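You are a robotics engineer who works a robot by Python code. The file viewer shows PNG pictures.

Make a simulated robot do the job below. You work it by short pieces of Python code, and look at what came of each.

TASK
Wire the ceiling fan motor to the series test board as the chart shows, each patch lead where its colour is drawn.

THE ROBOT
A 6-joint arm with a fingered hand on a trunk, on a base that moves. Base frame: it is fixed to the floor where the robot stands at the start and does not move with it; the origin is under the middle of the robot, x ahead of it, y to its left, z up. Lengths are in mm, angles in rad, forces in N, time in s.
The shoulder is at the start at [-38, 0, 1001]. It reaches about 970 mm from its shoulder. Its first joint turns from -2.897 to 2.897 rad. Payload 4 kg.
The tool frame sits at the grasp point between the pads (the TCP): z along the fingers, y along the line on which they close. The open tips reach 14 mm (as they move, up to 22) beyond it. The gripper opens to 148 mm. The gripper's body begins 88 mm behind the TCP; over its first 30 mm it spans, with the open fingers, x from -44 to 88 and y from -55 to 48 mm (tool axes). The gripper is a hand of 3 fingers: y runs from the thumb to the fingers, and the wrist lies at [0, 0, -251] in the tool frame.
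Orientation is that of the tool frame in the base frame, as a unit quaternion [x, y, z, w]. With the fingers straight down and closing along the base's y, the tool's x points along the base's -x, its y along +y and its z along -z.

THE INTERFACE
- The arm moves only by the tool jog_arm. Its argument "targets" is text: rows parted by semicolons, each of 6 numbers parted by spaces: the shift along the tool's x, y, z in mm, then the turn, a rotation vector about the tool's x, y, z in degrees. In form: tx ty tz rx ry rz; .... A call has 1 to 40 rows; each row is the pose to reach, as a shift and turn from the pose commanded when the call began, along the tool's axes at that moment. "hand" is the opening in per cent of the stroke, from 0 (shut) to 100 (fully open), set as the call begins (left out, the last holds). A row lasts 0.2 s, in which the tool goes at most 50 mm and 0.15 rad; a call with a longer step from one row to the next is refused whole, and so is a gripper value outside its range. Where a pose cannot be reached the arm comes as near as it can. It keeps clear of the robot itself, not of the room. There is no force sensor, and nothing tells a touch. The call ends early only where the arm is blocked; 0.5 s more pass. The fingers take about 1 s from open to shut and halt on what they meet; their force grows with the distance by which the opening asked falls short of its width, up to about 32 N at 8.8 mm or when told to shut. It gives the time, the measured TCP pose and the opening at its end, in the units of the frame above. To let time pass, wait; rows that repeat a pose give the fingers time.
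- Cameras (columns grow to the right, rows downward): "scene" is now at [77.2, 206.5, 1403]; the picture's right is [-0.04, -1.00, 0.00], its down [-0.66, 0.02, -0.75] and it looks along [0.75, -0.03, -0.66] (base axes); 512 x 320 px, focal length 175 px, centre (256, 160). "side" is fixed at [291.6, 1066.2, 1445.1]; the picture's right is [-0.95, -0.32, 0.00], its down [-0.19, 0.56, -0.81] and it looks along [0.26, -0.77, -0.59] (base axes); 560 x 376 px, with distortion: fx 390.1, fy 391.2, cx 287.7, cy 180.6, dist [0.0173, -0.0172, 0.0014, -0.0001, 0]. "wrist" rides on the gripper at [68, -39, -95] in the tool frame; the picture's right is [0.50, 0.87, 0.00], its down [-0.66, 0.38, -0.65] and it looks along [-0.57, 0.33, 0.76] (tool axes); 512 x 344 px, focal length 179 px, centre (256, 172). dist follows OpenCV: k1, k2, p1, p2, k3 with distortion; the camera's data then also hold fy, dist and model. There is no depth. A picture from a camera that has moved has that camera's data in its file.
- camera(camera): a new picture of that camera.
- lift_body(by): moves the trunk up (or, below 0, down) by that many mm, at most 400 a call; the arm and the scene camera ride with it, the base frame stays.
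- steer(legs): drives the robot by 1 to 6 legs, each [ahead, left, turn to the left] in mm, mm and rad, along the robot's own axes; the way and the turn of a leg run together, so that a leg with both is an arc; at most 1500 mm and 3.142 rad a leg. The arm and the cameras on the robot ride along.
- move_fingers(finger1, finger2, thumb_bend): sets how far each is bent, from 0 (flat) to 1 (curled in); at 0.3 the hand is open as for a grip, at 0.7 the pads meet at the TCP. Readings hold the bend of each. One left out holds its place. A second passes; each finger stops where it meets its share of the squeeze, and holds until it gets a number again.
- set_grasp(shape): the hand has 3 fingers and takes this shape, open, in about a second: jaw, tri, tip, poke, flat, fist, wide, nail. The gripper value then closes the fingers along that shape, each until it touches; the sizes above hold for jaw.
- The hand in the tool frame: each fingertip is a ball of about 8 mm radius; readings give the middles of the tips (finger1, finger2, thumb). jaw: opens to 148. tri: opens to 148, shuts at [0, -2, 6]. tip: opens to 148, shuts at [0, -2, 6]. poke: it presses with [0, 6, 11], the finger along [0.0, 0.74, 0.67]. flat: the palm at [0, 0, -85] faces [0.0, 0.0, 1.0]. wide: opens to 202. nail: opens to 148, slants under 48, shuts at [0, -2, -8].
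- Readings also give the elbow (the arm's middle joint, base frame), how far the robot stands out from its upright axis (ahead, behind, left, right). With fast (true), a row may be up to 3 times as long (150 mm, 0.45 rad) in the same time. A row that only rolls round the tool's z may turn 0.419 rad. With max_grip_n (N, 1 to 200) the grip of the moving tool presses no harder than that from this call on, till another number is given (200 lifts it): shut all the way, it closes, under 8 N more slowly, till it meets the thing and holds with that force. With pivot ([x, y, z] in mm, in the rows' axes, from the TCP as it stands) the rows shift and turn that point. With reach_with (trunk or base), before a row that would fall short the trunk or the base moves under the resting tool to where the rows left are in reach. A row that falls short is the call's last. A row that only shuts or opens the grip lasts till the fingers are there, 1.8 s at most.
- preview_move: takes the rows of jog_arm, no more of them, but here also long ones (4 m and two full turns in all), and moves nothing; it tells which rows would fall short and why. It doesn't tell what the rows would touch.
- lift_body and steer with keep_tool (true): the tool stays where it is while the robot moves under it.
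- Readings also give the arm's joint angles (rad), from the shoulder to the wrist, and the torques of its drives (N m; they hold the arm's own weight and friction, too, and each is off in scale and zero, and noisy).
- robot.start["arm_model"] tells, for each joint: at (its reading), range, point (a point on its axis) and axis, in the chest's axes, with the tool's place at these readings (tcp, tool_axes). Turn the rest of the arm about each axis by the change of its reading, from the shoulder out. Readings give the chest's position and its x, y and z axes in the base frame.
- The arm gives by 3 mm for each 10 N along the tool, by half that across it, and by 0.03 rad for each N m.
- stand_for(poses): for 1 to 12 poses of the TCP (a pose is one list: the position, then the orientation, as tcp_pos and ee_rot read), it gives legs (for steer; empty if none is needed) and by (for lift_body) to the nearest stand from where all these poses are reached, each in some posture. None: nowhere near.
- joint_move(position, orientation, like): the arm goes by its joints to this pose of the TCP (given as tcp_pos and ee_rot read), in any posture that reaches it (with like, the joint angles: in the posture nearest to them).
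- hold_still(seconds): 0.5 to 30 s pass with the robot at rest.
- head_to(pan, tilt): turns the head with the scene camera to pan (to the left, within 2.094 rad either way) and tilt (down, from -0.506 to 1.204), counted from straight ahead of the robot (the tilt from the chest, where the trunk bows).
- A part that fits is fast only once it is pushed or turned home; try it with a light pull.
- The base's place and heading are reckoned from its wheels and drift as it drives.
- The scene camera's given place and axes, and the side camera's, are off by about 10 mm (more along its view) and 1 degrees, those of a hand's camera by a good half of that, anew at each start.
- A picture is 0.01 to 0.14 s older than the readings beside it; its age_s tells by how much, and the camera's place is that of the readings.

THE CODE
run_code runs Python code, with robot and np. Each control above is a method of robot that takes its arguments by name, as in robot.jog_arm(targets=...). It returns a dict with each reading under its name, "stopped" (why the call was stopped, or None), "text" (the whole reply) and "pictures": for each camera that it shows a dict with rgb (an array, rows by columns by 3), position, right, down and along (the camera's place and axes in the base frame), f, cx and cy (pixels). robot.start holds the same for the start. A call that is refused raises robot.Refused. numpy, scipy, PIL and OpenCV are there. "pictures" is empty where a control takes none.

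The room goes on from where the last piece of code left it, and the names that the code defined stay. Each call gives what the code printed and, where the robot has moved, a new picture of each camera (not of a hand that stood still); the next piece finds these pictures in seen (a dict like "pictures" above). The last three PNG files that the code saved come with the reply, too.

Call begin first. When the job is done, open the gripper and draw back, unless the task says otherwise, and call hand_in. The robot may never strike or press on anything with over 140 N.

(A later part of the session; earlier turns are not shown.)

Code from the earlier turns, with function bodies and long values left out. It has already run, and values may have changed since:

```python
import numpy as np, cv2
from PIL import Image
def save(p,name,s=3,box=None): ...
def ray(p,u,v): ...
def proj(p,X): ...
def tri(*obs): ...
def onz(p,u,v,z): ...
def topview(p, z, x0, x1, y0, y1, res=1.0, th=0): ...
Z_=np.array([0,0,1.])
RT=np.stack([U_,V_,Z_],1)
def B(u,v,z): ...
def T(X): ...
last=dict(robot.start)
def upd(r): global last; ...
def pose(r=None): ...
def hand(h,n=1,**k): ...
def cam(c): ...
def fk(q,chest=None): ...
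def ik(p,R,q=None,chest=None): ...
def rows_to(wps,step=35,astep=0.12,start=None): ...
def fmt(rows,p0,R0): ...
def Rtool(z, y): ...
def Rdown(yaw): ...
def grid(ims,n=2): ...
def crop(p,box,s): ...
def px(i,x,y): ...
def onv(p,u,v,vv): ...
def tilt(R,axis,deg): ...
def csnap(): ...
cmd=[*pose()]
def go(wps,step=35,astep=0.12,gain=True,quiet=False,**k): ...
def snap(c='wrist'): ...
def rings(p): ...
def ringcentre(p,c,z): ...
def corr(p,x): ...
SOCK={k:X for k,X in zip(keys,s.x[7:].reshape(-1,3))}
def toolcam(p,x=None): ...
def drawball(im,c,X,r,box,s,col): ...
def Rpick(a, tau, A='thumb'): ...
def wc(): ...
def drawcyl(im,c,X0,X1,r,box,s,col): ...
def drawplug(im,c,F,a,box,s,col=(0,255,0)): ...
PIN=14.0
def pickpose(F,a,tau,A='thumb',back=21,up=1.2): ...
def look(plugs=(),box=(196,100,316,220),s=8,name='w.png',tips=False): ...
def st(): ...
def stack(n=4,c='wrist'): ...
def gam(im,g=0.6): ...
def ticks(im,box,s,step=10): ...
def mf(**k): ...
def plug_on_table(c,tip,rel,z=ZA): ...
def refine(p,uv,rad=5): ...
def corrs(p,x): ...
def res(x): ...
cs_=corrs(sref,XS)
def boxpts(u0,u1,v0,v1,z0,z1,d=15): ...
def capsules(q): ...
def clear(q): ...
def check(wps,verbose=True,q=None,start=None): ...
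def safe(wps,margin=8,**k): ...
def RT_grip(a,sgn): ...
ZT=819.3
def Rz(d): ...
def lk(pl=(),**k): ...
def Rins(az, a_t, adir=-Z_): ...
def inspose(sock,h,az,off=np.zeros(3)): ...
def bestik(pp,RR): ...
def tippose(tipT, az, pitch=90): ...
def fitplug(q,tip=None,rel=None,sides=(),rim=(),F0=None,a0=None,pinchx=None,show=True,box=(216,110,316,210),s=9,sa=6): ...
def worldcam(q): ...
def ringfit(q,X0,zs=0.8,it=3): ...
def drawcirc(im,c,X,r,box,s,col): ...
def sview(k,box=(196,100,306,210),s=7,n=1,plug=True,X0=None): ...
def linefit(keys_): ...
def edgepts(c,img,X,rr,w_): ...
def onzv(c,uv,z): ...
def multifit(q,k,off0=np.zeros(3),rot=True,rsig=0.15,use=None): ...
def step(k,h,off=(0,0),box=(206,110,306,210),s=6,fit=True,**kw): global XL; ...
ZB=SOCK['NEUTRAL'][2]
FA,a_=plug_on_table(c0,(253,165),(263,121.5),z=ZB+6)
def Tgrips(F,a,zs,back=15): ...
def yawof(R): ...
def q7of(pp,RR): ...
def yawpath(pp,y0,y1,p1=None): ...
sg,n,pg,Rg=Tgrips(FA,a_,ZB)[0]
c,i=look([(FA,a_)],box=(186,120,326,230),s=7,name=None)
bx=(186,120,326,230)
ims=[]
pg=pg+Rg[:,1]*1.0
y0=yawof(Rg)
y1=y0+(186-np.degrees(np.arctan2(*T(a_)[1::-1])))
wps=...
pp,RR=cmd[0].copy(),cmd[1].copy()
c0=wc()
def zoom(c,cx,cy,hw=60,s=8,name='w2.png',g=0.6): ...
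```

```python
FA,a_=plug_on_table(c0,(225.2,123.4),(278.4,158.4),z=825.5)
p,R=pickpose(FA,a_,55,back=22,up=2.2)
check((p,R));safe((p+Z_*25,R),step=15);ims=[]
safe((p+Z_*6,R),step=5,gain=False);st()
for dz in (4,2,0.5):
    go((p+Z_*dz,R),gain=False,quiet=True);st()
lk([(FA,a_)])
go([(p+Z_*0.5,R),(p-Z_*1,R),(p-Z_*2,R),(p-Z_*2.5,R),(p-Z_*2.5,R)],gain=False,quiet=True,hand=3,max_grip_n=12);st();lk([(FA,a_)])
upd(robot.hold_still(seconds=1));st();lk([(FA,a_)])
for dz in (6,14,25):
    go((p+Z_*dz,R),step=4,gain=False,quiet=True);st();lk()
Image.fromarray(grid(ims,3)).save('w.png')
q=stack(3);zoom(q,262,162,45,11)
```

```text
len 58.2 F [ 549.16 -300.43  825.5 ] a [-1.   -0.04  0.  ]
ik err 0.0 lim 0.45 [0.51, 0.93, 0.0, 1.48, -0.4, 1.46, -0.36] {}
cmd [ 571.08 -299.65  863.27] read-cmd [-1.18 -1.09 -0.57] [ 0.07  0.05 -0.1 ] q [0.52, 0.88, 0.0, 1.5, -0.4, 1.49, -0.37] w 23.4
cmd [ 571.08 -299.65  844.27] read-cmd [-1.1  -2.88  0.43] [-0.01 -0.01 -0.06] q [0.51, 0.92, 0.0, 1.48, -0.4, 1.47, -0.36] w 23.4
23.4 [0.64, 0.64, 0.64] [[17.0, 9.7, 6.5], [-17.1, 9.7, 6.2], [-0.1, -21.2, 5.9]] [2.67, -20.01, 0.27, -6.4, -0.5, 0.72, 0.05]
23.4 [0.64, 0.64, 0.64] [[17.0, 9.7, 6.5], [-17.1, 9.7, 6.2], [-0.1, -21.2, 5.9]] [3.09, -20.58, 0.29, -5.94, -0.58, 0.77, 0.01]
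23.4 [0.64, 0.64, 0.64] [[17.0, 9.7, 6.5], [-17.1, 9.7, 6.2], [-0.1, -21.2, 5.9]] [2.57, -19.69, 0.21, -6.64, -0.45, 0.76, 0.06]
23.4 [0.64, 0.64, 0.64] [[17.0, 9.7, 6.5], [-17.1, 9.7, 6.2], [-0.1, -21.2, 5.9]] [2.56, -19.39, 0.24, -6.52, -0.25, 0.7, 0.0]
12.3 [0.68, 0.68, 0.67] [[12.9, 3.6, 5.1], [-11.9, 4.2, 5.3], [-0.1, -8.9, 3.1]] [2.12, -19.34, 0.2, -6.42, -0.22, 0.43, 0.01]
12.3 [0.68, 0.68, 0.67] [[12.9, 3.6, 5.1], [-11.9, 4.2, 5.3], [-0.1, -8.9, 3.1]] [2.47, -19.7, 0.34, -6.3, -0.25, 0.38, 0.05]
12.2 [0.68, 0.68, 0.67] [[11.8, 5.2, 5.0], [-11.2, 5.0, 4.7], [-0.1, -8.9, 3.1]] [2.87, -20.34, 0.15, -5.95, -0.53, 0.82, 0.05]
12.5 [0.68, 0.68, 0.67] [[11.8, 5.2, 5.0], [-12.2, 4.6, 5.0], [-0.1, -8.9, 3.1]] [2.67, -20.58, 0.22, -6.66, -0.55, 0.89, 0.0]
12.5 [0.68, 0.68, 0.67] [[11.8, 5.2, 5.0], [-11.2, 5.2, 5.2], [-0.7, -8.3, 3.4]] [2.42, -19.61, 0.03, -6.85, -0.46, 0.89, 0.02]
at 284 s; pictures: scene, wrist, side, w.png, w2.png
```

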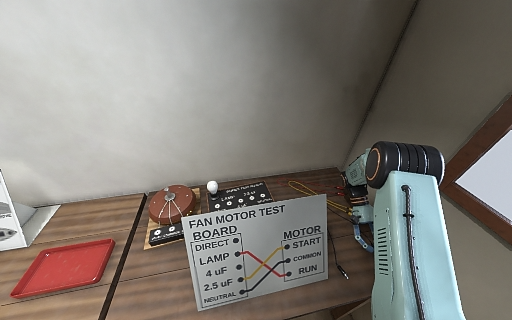

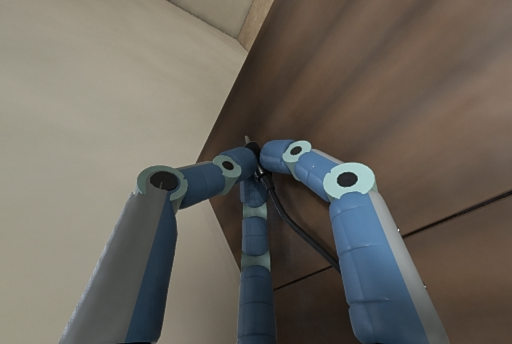

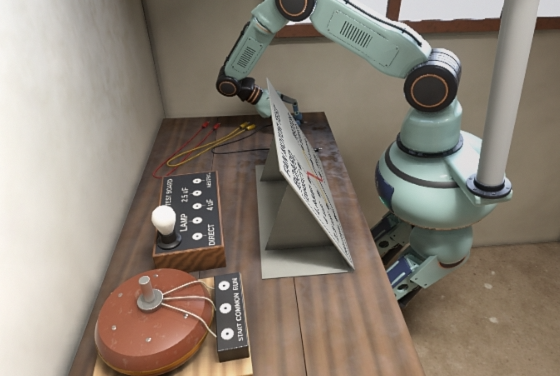

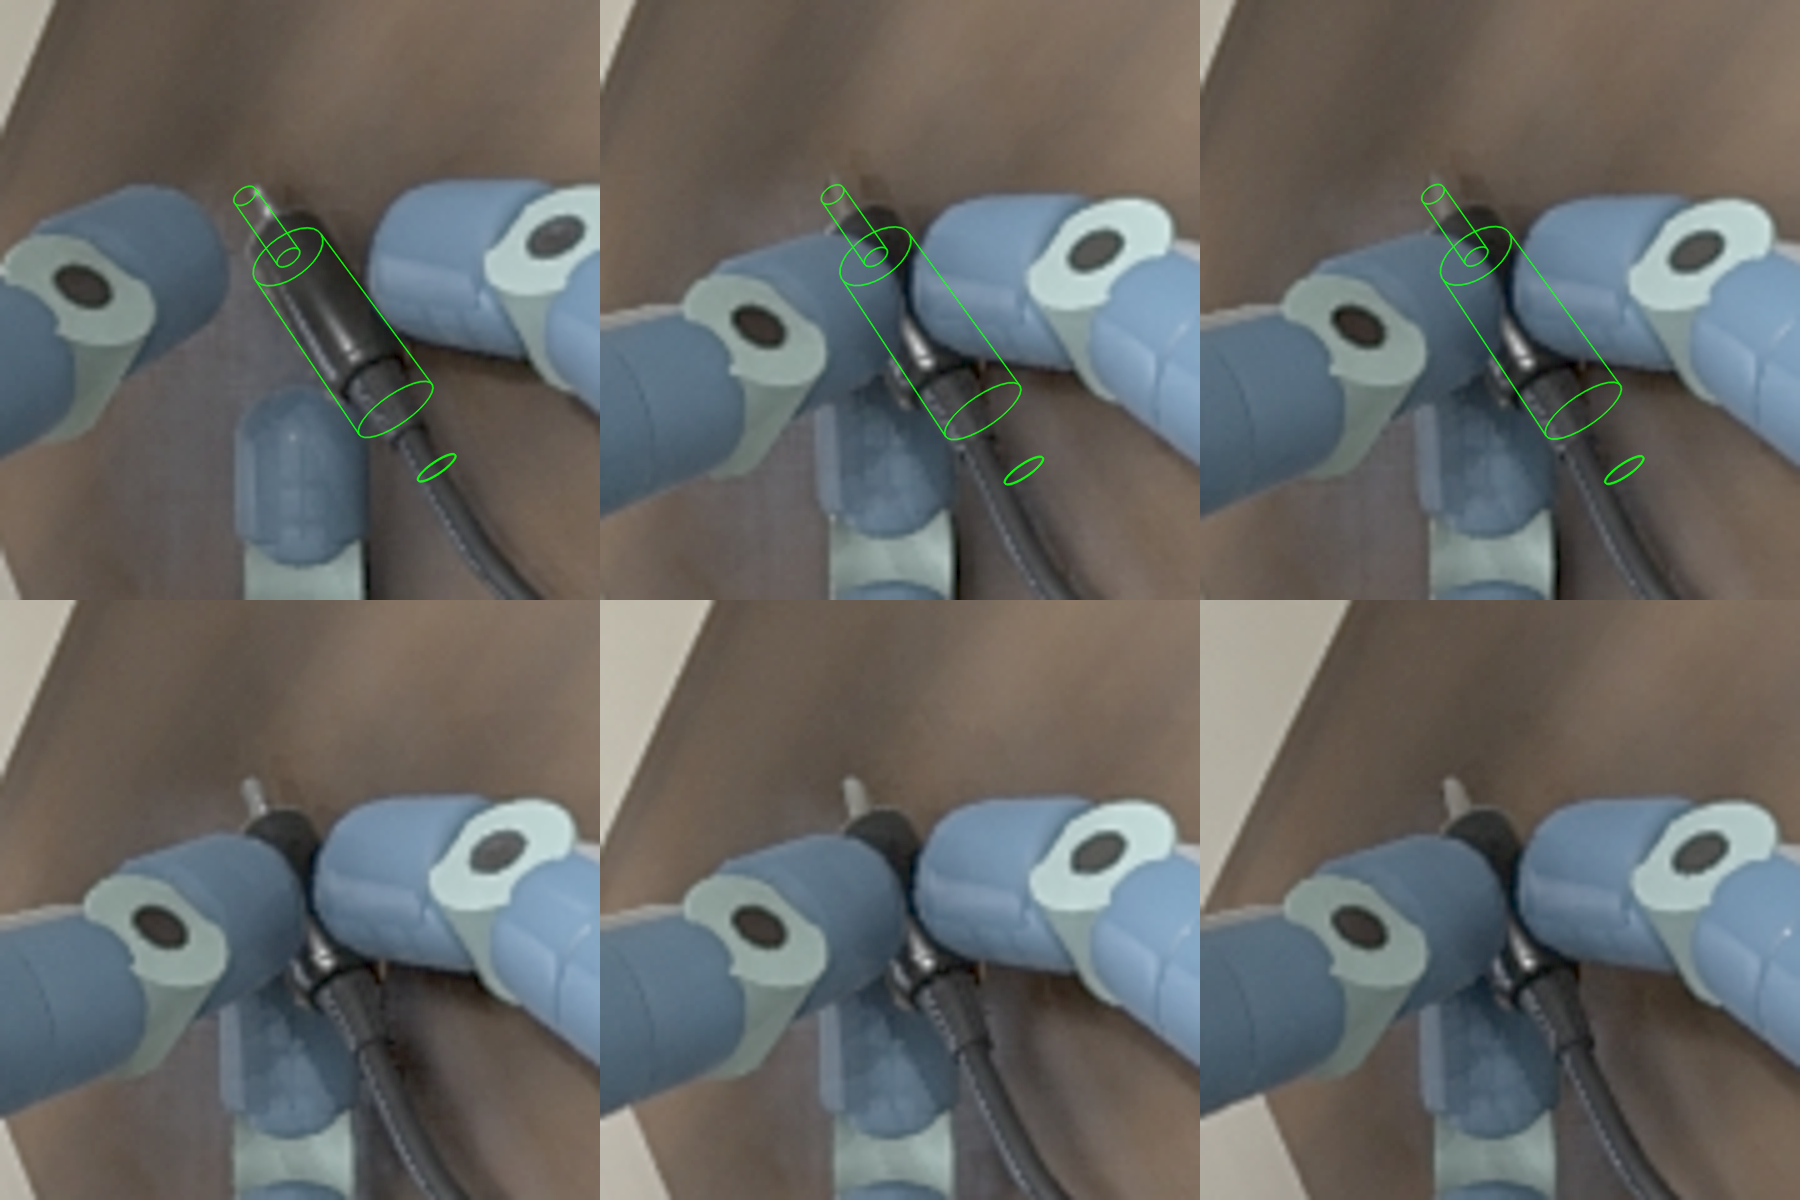

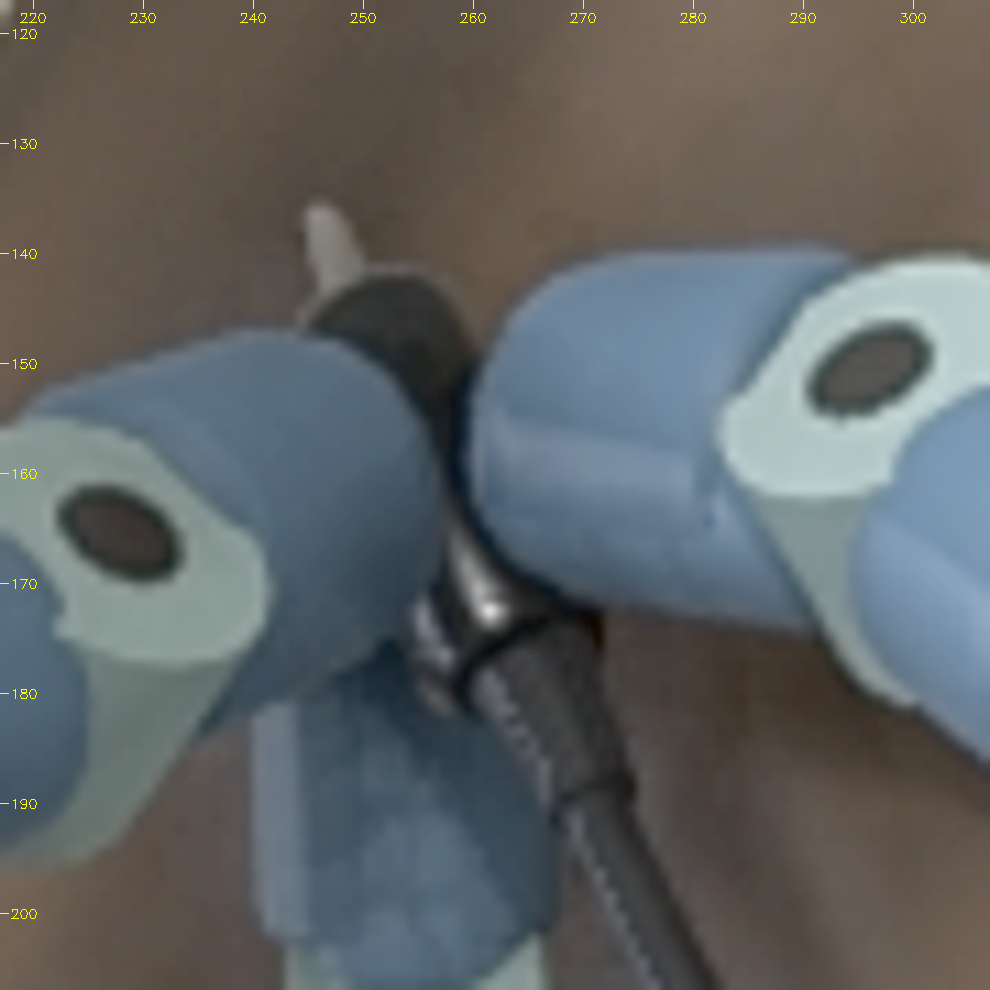

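```python
a0=np.array([0,-np.sin(np.radians(25)),np.cos(np.radians(25))])
F_t,a_t=fitplug(q,(245.7,135.6),(271.2,189.0),[(259.6,149.5),(270.8,173.5),(254.4,175)],[(247,143.8),(252,141.3),(256.5,142.3)],F0=np.array([0,-3,25.]),a0=a0,box=(217,117,307,207),s=11,sa=12)
```

```text
F [-0.56 -4.13 28.63] a [-0.012, -0.379, 0.925] phi 22.3 yaw -0.7 tip [-0.72 -9.43 41.59] sd deg [0.73 0.58] pinch back 25.3 off 0.6 
res [-1.27  1.24 -1.9   1.15 -1.97 -4.32 -1.5  -1.22  0.26  0.38 -1.11  0.23
  0.03 -0.07 -0.14  0.45]
at 284 s; pictures: w2.png
```

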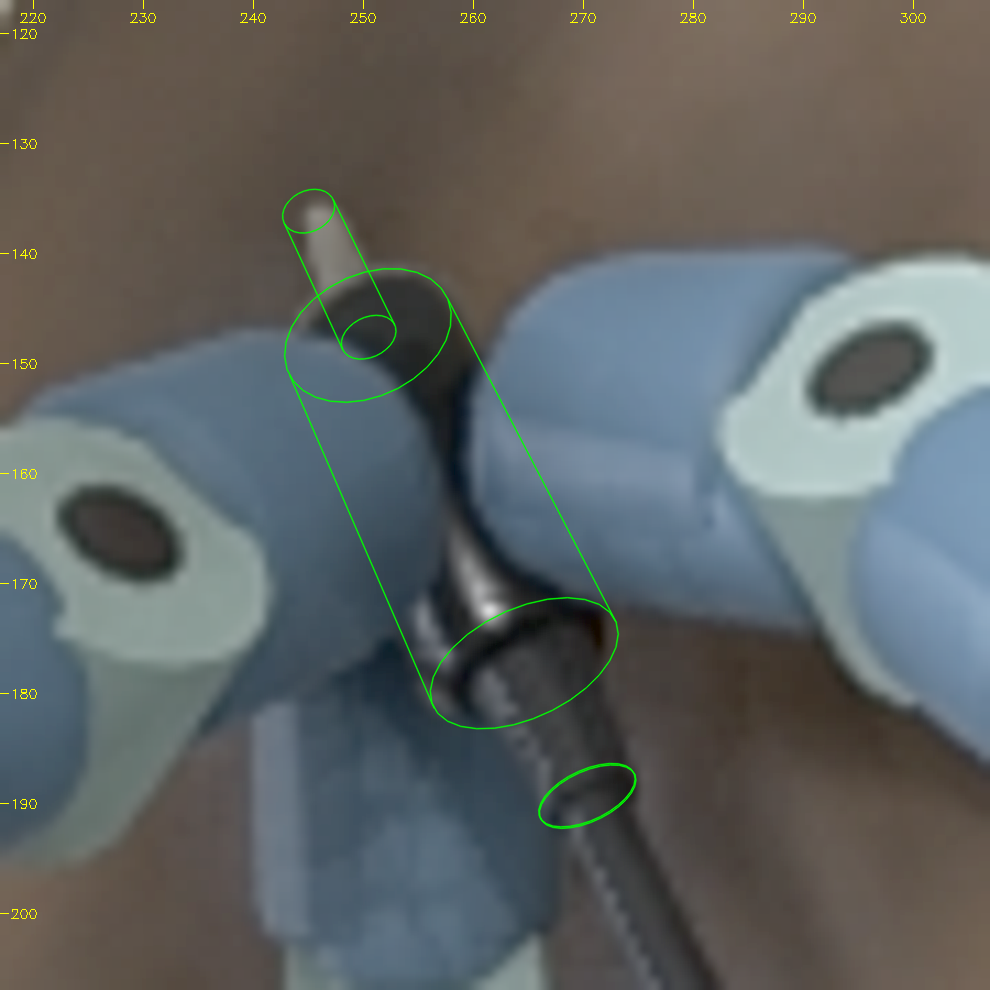

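```python
AZ=170
wps=[(cmd[0]+Z_*50,cmd[1].copy()),tippose((680,-260,930),180,45),tippose((830,-180,940),AZ,75),tippose((860,-20,930),AZ,90),inspose(SOCK['NEUTRAL'],25,AZ)]
check(wps);safe(wps,step=22,astep=0.08);st()
safe(inspose(SOCK['NEUTRAL'],12,AZ),step=5)
q=stack(3);zoom(q,258,158,45,11)
X,c,x=multifit(q,'NEUTRAL',rsig=0.06)
s=stack(3,'side');zoom(s,197,168,30,12,'s.png',0.7)
```

```text
ik err 0.0 lim 0.45 [-0.15, 0.37, 0.0, 1.86, -0.36, 0.41, 0.65] {'chart': (46, 'wrist')}
cmd [856.69  47.85 947.95] read-cmd [-1.62  1.25  1.65] [ 0.08 -0.43  0.22] q [-0.16, 0.36, 0.0, 1.87, -0.36, 0.41, 0.65] w 12.6
12.6 [0.68, 0.68, 0.67] [[10.8, 5.1, 5.2], [-12.1, 5.0, 5.3], [0.4, -8.7, 3.1]] [1.02, -16.62, 0.2, -8.56, -0.05, -0.29, 0.02]
cmd [856.69  47.85 934.95] read-cmd [0.65 0.68 1.65] [ 0.14 -0.27  0.14] q [-0.15, 0.38, 0.0, 1.87, -0.38, 0.38, 0.67] w 12.6
off [ 0.07 -0.94 -0.29] rot [-0.06  0.04  0.12] r 10.13 {'uf25': 59, 'NEUTRAL': 59} inl 1.00
at 291 s; pictures: scene, wrist, side, w2.png, s.png
```

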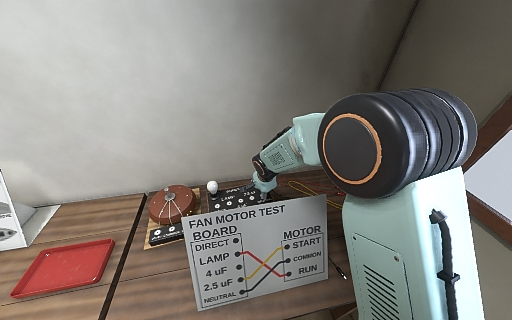

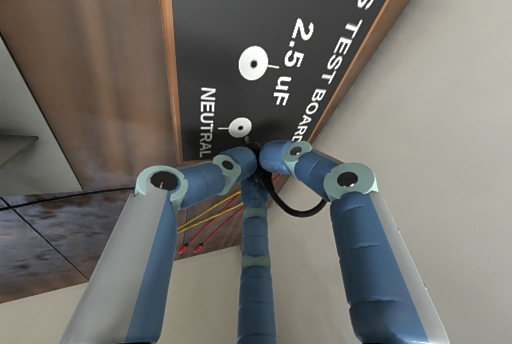

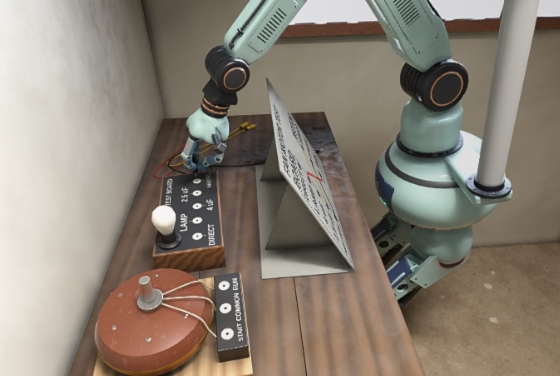

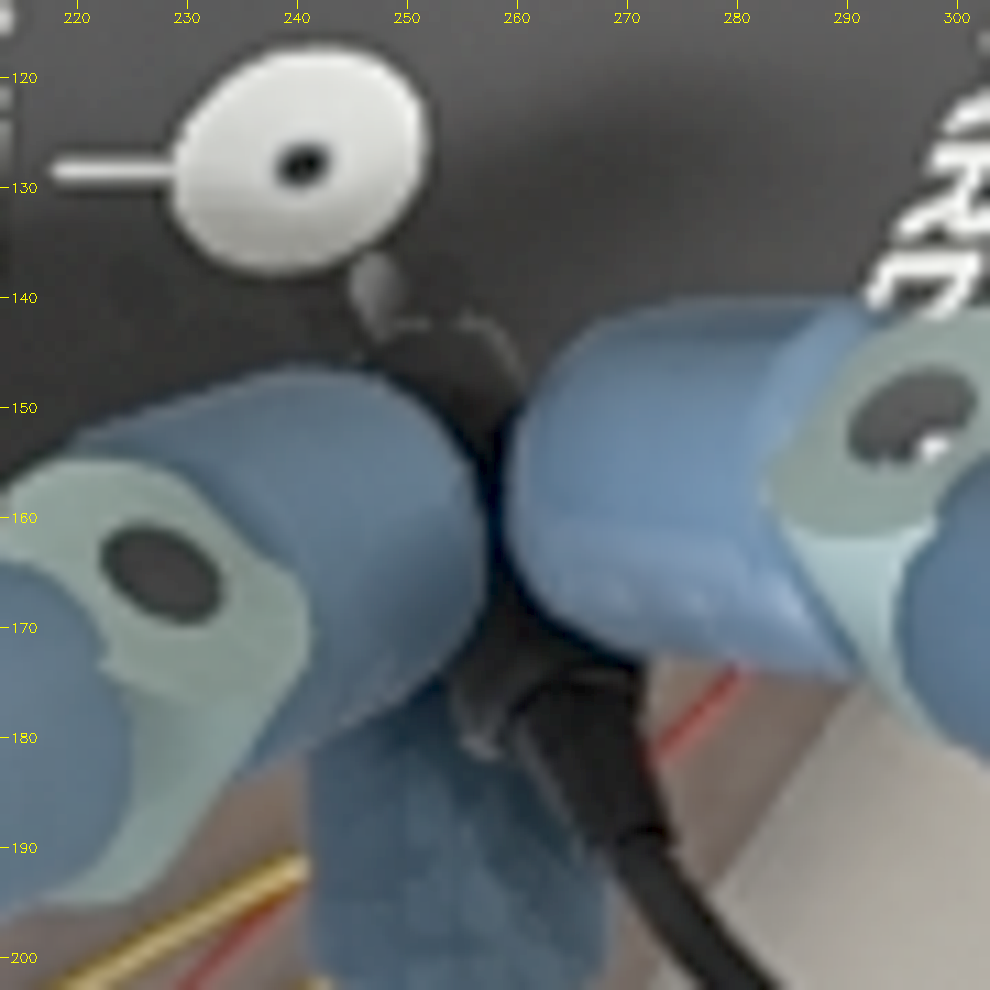

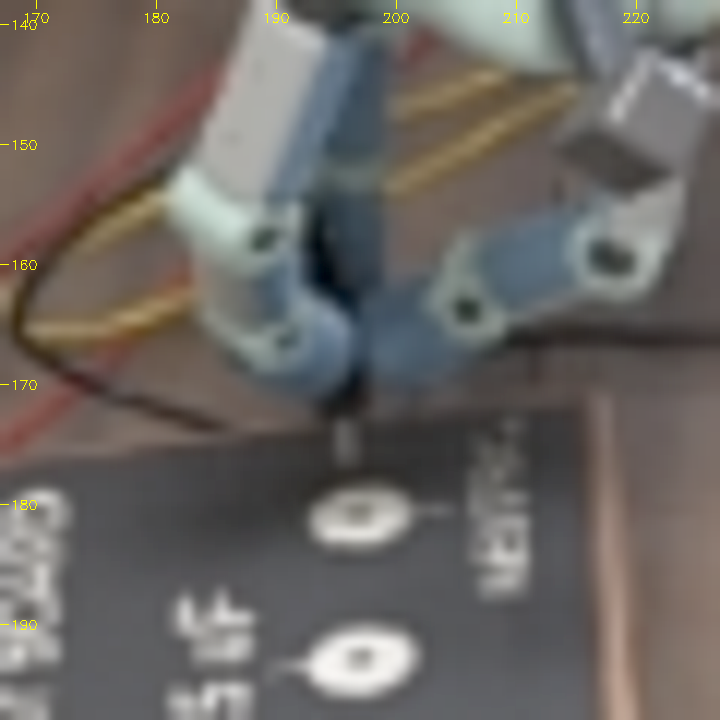

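```python
F_t,a_t=fitplug(q,(246.2,136.4),(270.6,189.2),[(260.4,147.5),(254.0,176)],[(248,143),(252,141.8),(257,142.2)],show=False,sa=4)
print('side pred',proj(cs_,cmd[0]+cmd[1]@(F_t+a_t*PIN)),'hole',proj(cs_,X))
XH=X.copy();ims=[]
def servo(k,h,n=2,tol=0.35,**kw):
    global XH
    for i in range(n):
        q=step(k,h,**kw);e=XL-XH
        if np.linalg.norm(e[:2])<tol: break
        XH=XH+e*0.8
        if i<n-1: ims.pop()
    return q
bx=(216,110,296,200)
q=servo('NEUTRAL',5,box=bx,s=7);q=servo('NEUTRAL',2,box=bx,s=7);q=step('NEUTRAL',0,box=bx,s=7)
Image.fromarray(grid(ims,3)).save('w2.png')
```

```text
F [-0.73 -3.28 29.4 ] a [-0.008, -0.363, 0.932] phi 21.3 yaw -0.4 tip [-0.83 -8.36 42.44] sd deg [0.71 0.58] pinch back 25.5 off 1.0 
res [ 0.04 -0.08 -0.52  0.28  0.48  1.13  0.13 -0.33  0.38  0.24  0.24 -0.09
 -0.02  0.11  0.1 ]
side pred [195.79 177.24] hole [197.05 181.06]
h 5 off [ 1.75  0.59 -0.44] rot [-0.12  0.07  0.12] r 10.14 {'uf25': 59, 'NEUTRAL': 46} inl 1.00
    tip-hole [-1.68 -1.53  5.14] [[10.8, 5.1, 5.2], [-12.1, 5.0, 5.3], [0.4, -8.7, 3.1]] [-16.47, -8.47, -0.3]
h 5 off [ 0.65 -0.2   0.71] rot [-0.05  0.03  0.13] r 10.14 {'uf25': 59, 'NEUTRAL': 49} inl 1.00
    tip-hole [0.77 0.48 3.88] [[10.8, 5.1, 5.2], [-12.1, 5.0, 5.3], [0.2, -8.8, 3.5]] [-16.65, -8.42, -0.31]
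h 2 off [ 0.25 -0.72 -0.25] rot [-0.06  0.06  0.08] r 10.14 {'uf25': 59, 'NEUTRAL': 41} inl 1.00
    tip-hole [0.55 0.62 2.74] [[10.8, 5.1, 5.2], [-12.1, 5.0, 5.3], [0.2, -8.8, 3.5]] [-16.67, -8.45, -0.3]
h 2 off [-0.06 -0.2  -0.7 ] rot [-0.08  0.05  0.12] r 10.13 {'uf25': 59, 'NEUTRAL': 39} inl 1.00
    tip-hole [ 0.41 -0.4   2.6 ] [[10.8, 5.1, 5.2], [-12.1, 5.0, 5.3], [0.2, -8.8, 3.5]] [-16.84, -8.45, -0.29]
h 0 off [ 0.62 -0.1   0.16] rot [-0.07  0.05  0.06] r 10.13 {'uf25': 60, 'NEUTRAL': 31} inl 1.00
    tip-hole [-0.59 -0.19 -0.75] [[10.8, 5.1, 5.2], [-12.1, 5.0, 5.3], [0.2, -8.8, 3.5]] [-16.48, -8.56, -0.26]
at 295 s; pictures: scene, wrist, side, w2.png
```

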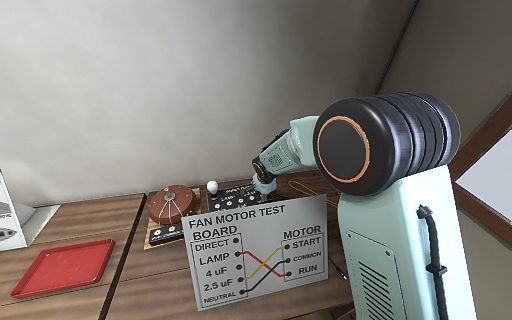

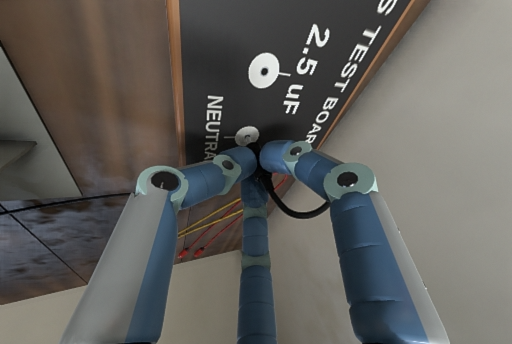

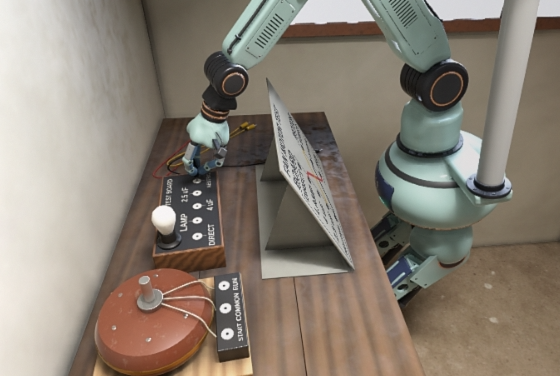

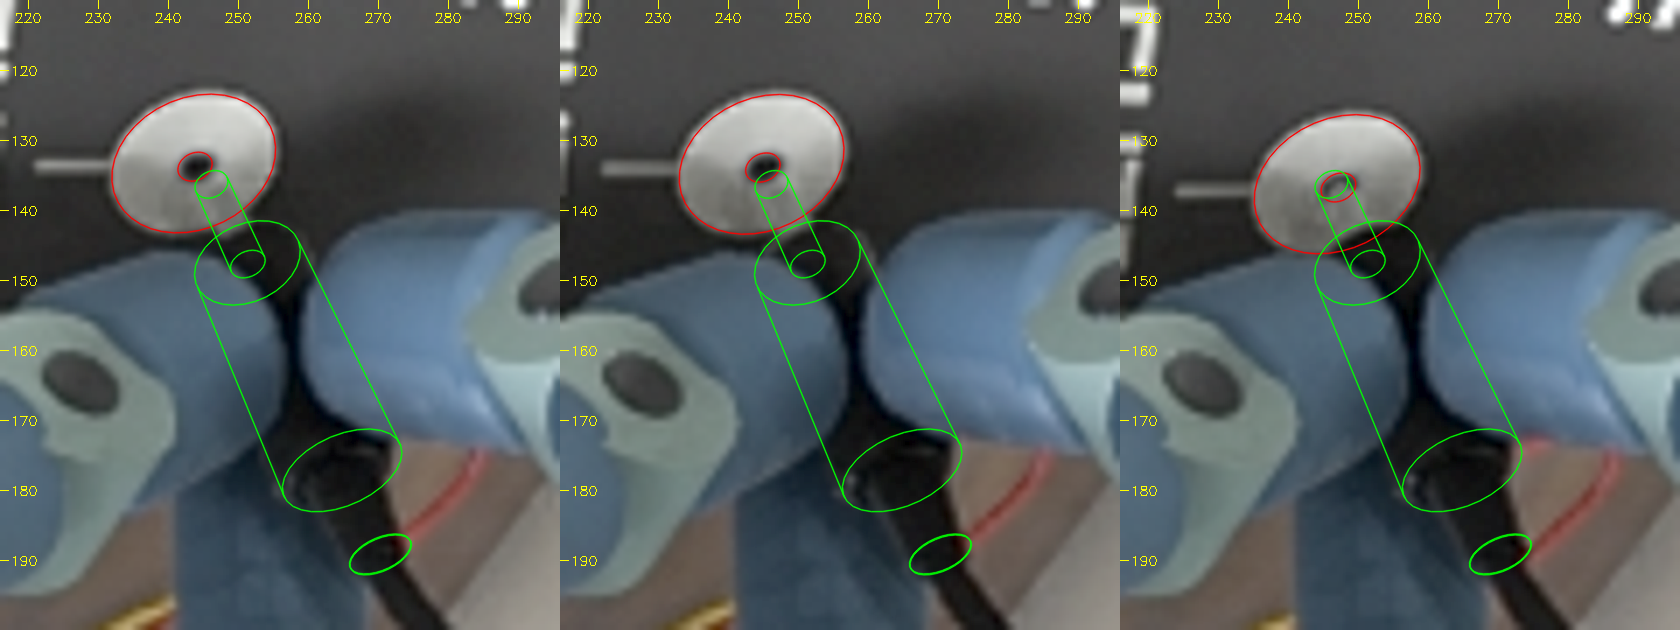

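```python
ims=[];XH=XH+B(0.3,0,0)
for h in (-2,-4,-6): q=step('NEUTRAL',h,box=bx,s=7)
Image.fromarray(grid(ims,3)).save('w2.png')
```

```text
h -2 off [ 0.79 -0.58 -0.2 ] rot [-0.11  0.05  0.1 ] r 10.14 {'uf25': 60, 'NEUTRAL': 30} inl 1.00
    tip-hole [-0.46  0.3  -2.38] [[10.8, 5.1, 5.2], [-12.1, 5.0, 5.3], [0.2, -8.8, 3.5]] [-16.52, -8.18, -0.29]
h -4 off [ 0.73 -1.13 -0.4 ] rot [-0.07  0.02  0.07] r 10.13 {'uf25': 60, 'NEUTRAL': 26} inl 1.00
    tip-hole [-0.4   0.85 -4.18] [[10.8, 5.1, 5.2], [-12.1, 5.0, 5.3], [0.2, -8.8, 3.5]] [-16.49, -8.54, -0.25]
h -6 off [ 0.59 -0.89 -1.68] rot [-0.12  0.05  0.11] r 10.13 {'uf25': 60, 'NEUTRAL': 24} inl 1.00
    tip-hole [-0.26  0.61 -4.91] [[10.8, 5.1, 5.2], [-12.1, 5.0, 5.3], [0.2, -8.8, 3.5]] [-15.56, -7.73, -0.31]
at 296 s; pictures: scene, wrist, side, w2.png
```

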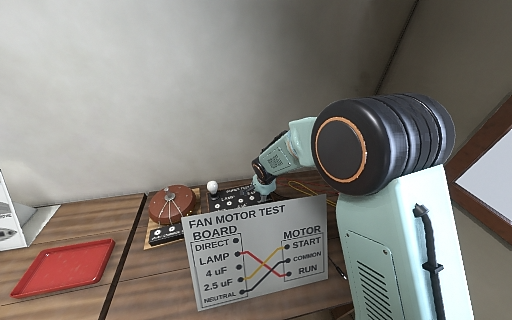

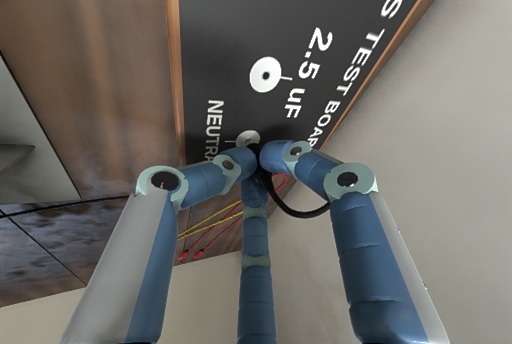

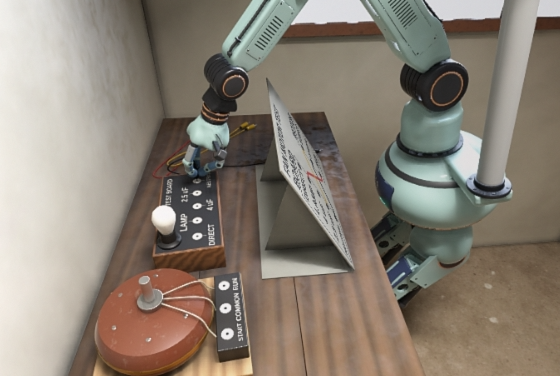

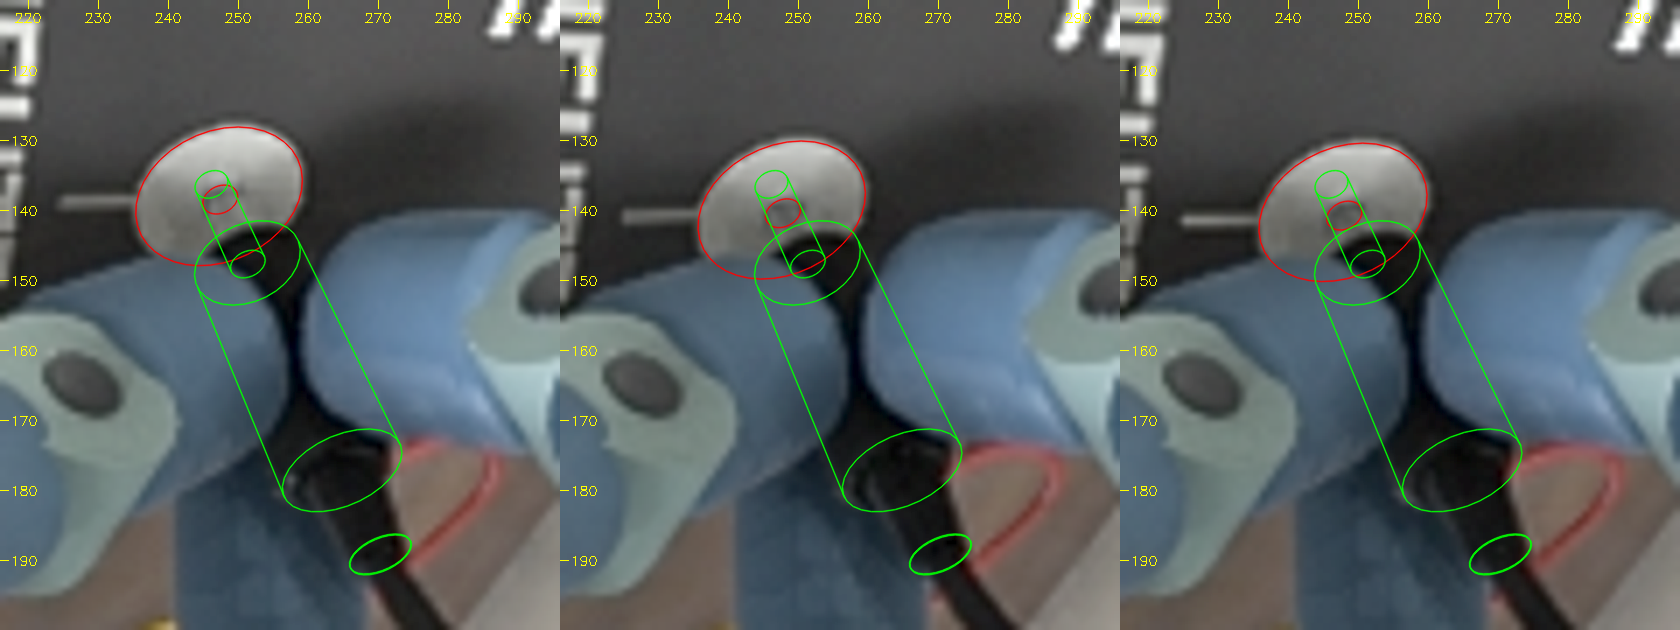

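```python
ims=[];XH=XH+B(0,-0.3,0)
for h in (-8,-10,-12): q=step('NEUTRAL',h,box=bx,s=7)
Image.fromarray(grid(ims,3)).save('w2.png')
```

```text
h -8 off [ 0.97 -0.83 -1.62] rot [-0.1   0.03  0.11] r 10.13 {'uf25': 60, 'NEUTRAL': 23} inl 1.00
    tip-hole [-0.65  0.24 -6.97] [[10.8, 5.1, 5.2], [-11.2, 4.0, 4.7], [0.2, -8.8, 3.5]] [-14.97, -6.69, -0.06]
h -10 off [ 0.54  0.18 -0.85] rot [-0.1   0.04  0.14] r 10.12 {'uf25': 60, 'NEUTRAL': 23} inl 1.00
    tip-hole [-0.22 -0.76 -9.74] [[10.8, 5.1, 5.2], [-11.8, 5.0, 5.0], [0.0, -9.2, 3.0]] [-14.91, -6.8, 0.1]
h -12 off [ 0.84  0.16 -2.34] rot [-0.11  0.02  0.11] r 10.12 {'uf25': 59, 'NEUTRAL': 18} inl 1.00
    tip-hole [ -0.51  -0.75 -10.24] [[11.0, 6.1, 5.6], [-11.8, 5.0, 5.0], [0.0, -9.2, 3.0]] [-14.12, -5.62, 0.08]
at 298 s; pictures: scene, wrist, side, w2.png
```

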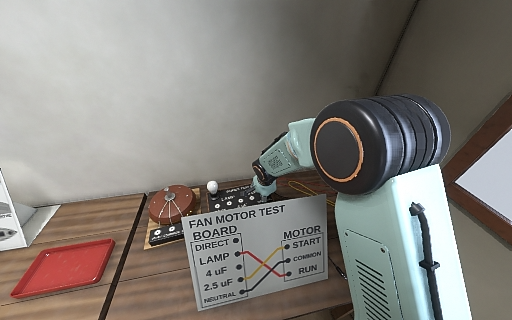

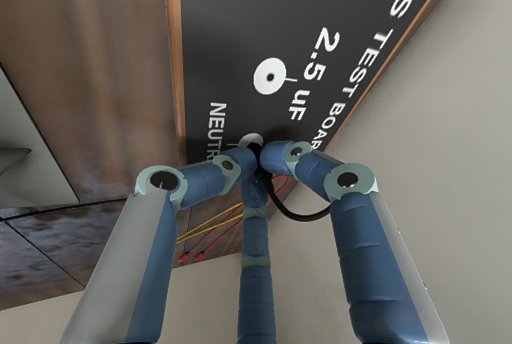

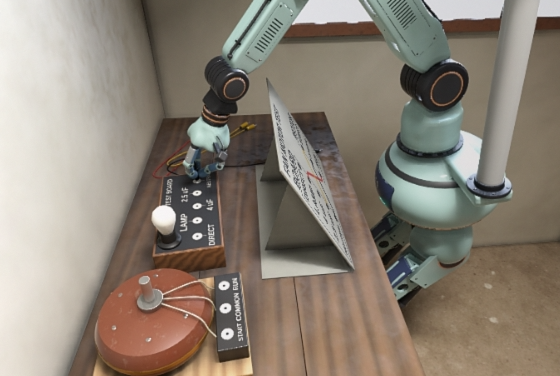

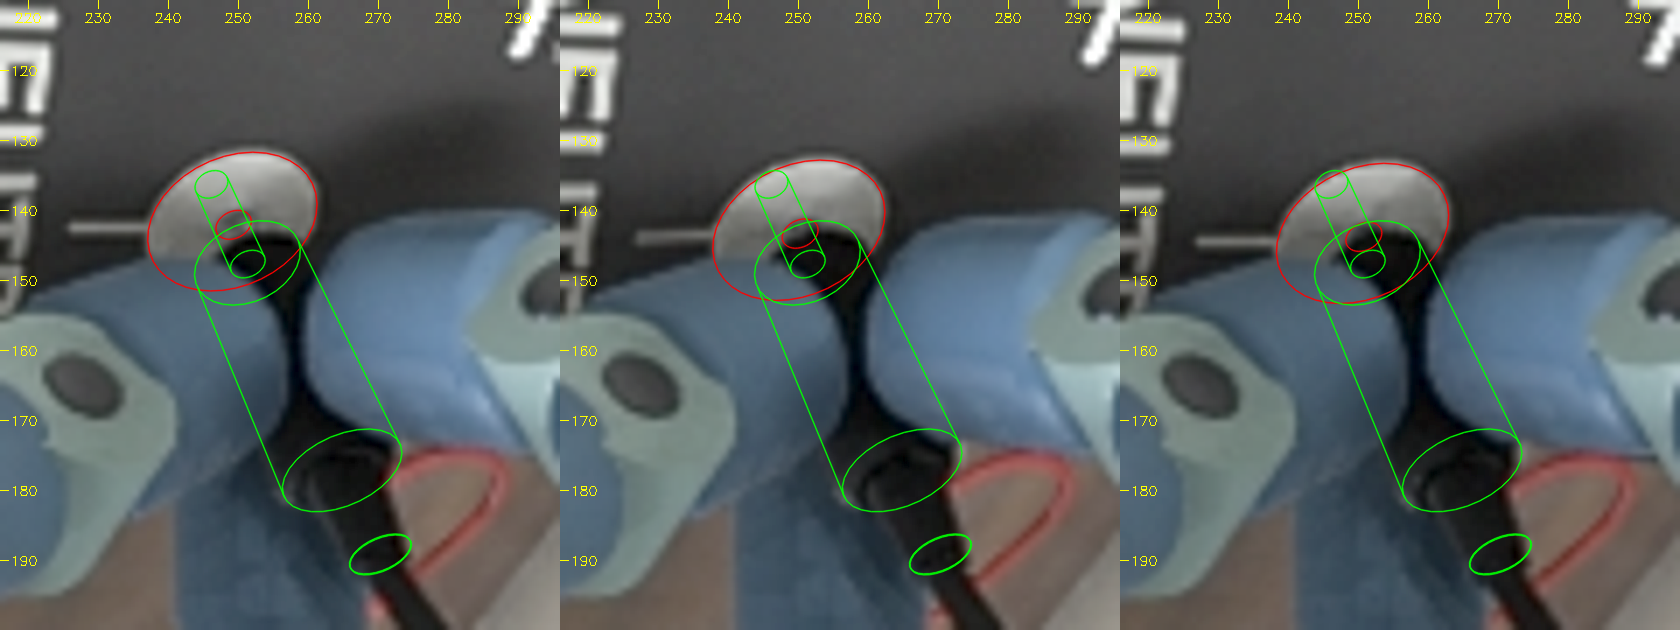

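```python
ims=[]
for h in (-14,-16,-18): q=step('NEUTRAL',h,box=bx,s=7)
Image.fromarray(grid(ims,3)).save('w2.png')
```

```text
h -14 off [ 0.99  0.06 -3.69] rot [-0.11  0.03  0.1 ] r 10.13 {'uf25': 59, 'NEUTRAL': 20} inl 1.00
    tip-hole [ -0.66  -0.65 -10.9 ] [[11.0, 6.1, 5.6], [-11.8, 5.0, 5.0], [0.0, -9.2, 3.0]] [-13.75, -4.89, 0.29]
h -16 off [ 0.29  0.05 -4.25] rot [-0.09  0.01  0.06] r 10.12 {'uf25': 60, 'NEUTRAL': 17} inl 1.00
    tip-hole [  0.04  -0.64 -12.33] [[11.0, 6.1, 5.6], [-10.4, 4.9, 4.9], [0.0, -9.2, 3.0]] [-12.46, -4.23, 0.42]
h -18 off [ 0.02 -0.47 -4.02] rot [-0.01 -0.02  0.  ] r 10.09 {'uf25': 59} inl 1.00
    tip-hole [  0.31  -0.11 -14.56] [[11.0, 6.1, 5.6], [-10.4, 4.9, 4.9], [0.0, -9.2, 3.0]] [-12.87, -4.46, 0.16]
at 300 s; pictures: scene, wrist, side, w2.png
```

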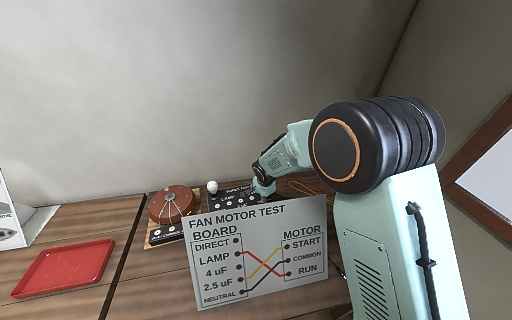

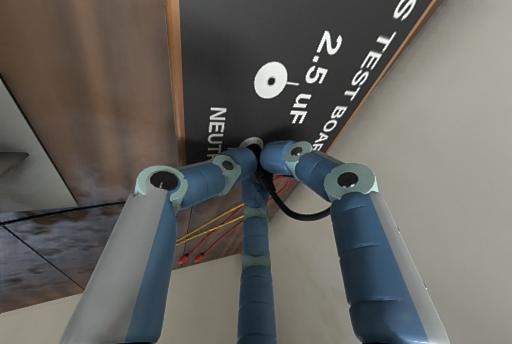

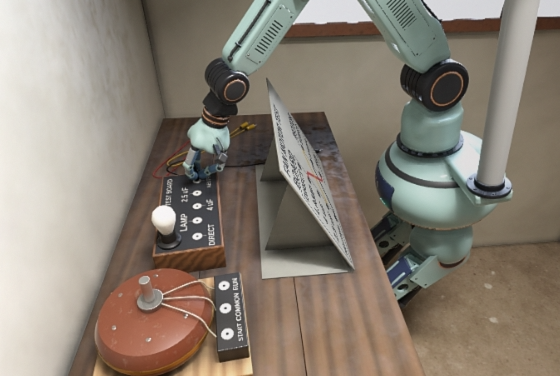

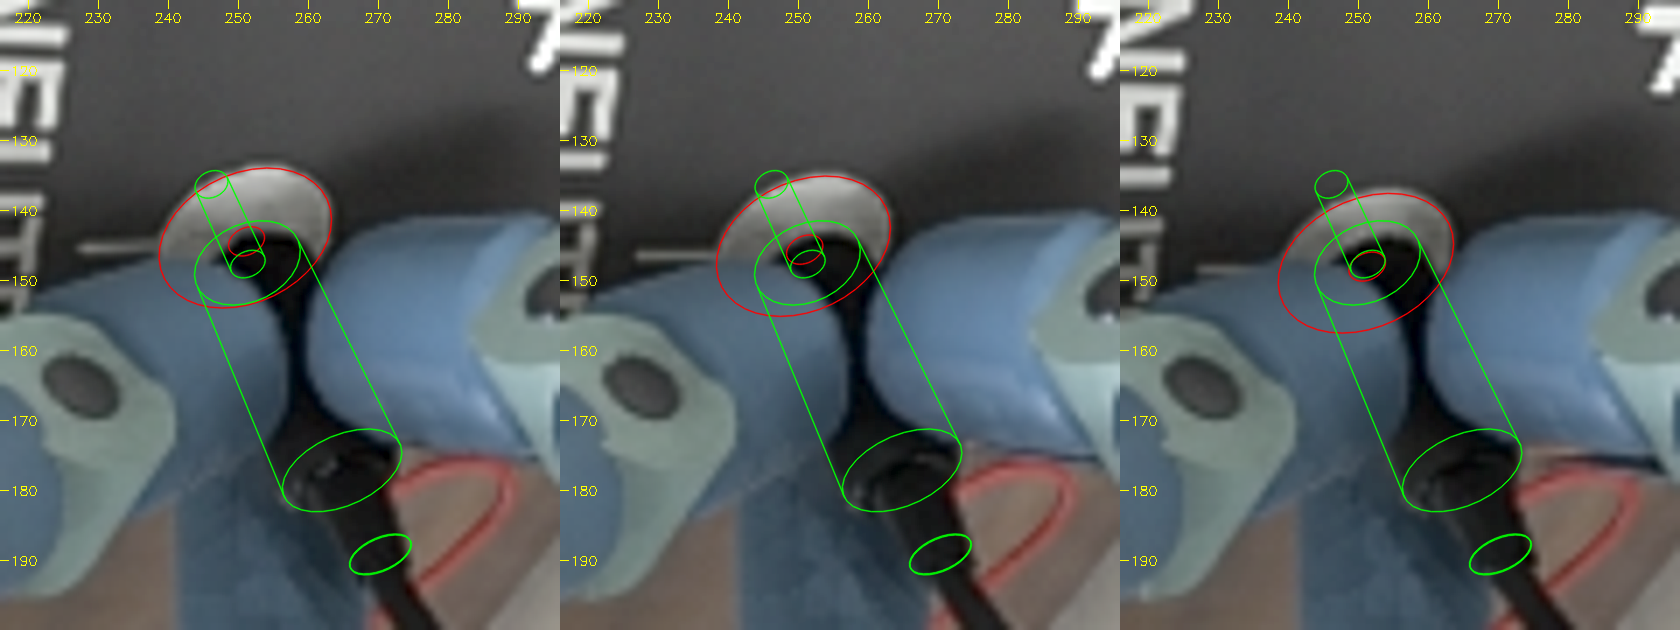

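```python
ims=[]
for h in (-20,-22,-24): q=step('NEUTRAL',h,box=bx,s=7)
Image.fromarray(grid(ims,3)).save('w2.png')
```

```text
h -20 off [ 0.27 -0.19 -3.21] rot [-0.   -0.02  0.  ] r 10.10 {'uf25': 59} inl 1.00
    tip-hole [  0.06  -0.39 -17.38] [[11.0, 6.1, 5.6], [-10.4, 4.9, 4.9], [0.0, -9.2, 3.0]] [-12.7, -3.83, 0.3]
h -22 off [-0.18  0.19 -4.33] rot [-0.   -0.04 -0.  ] r 10.10 {'uf25': 60} inl 1.00
    tip-hole [  0.51  -0.77 -18.25] [[12.4, 5.7, 4.2], [-10.7, 6.6, 5.1], [0.0, -8.5, 2.4]] [-10.83, -2.45, 0.6]
h -24 off [ 0.52  0.26 -5.83] rot [-0.01 -0.03 -0.  ] r 10.09 {'uf25': 59} inl 1.00
    tip-hole [ -0.19  -0.84 -18.75] [[12.0, 6.7, 3.9], [-10.7, 6.6, 5.1], [0.0, -8.5, 2.4]] [-9.07, -0.61, 0.81]
at 302 s; pictures: scene, wrist, side, w2.png
```

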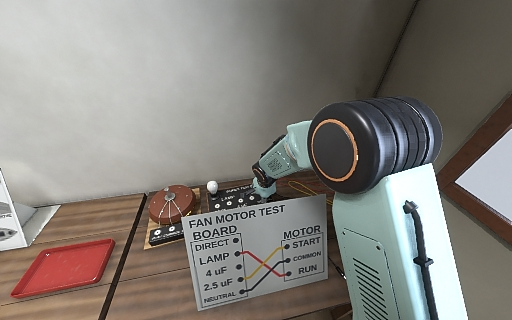

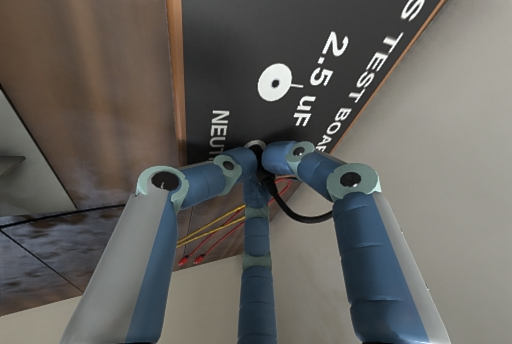

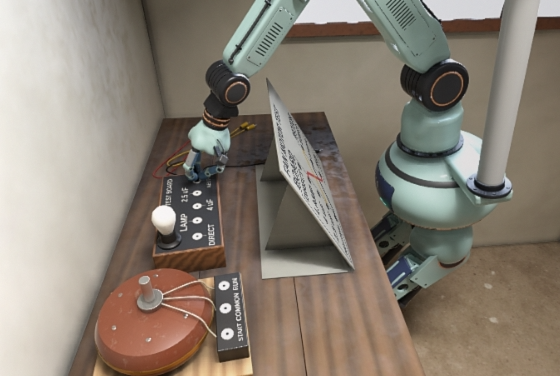

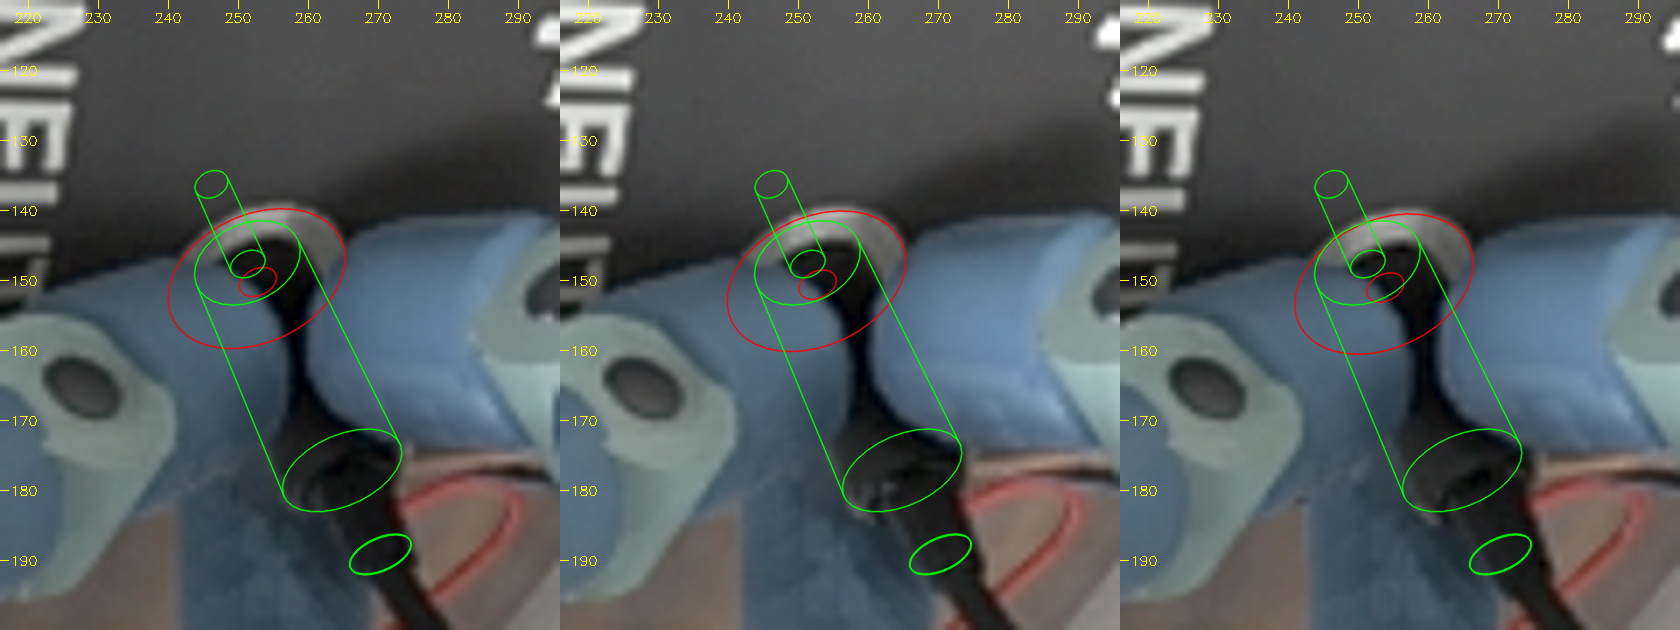

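```python
def release(h=-17.5,op=22):
    go(inspose(XH,h,AZ),step=3,gain=False,quiet=True);hand(op,4)
    p0,R0=cmd[0].copy(),cmd[1].copy();d=RT@np.array([np.cos(np.radians(AZ)),np.sin(np.radians(AZ)),0])
    safe([(p0+Z_*15+d*2,R0),(p0+Z_*40+d*14,R0),(p0+Z_*80+d*25,R0)],step=8,margin=0)
release()
c0=wc();save(c0,'w.png',3);s=stack(3,'side');zoom(s,197,160,50,9,'s.png',0.7)
```

```text
cmd [831.86  51.93 985.38] read-cmd [-0.69  0.34  1.22] [-0.21 -0.38  0.04] q [-0.17, 0.26, 0.0, 1.91, -0.32, 0.49, 0.6] w 33.4
at 307 s; pictures: scene, wrist, side, w.png, s.png
```

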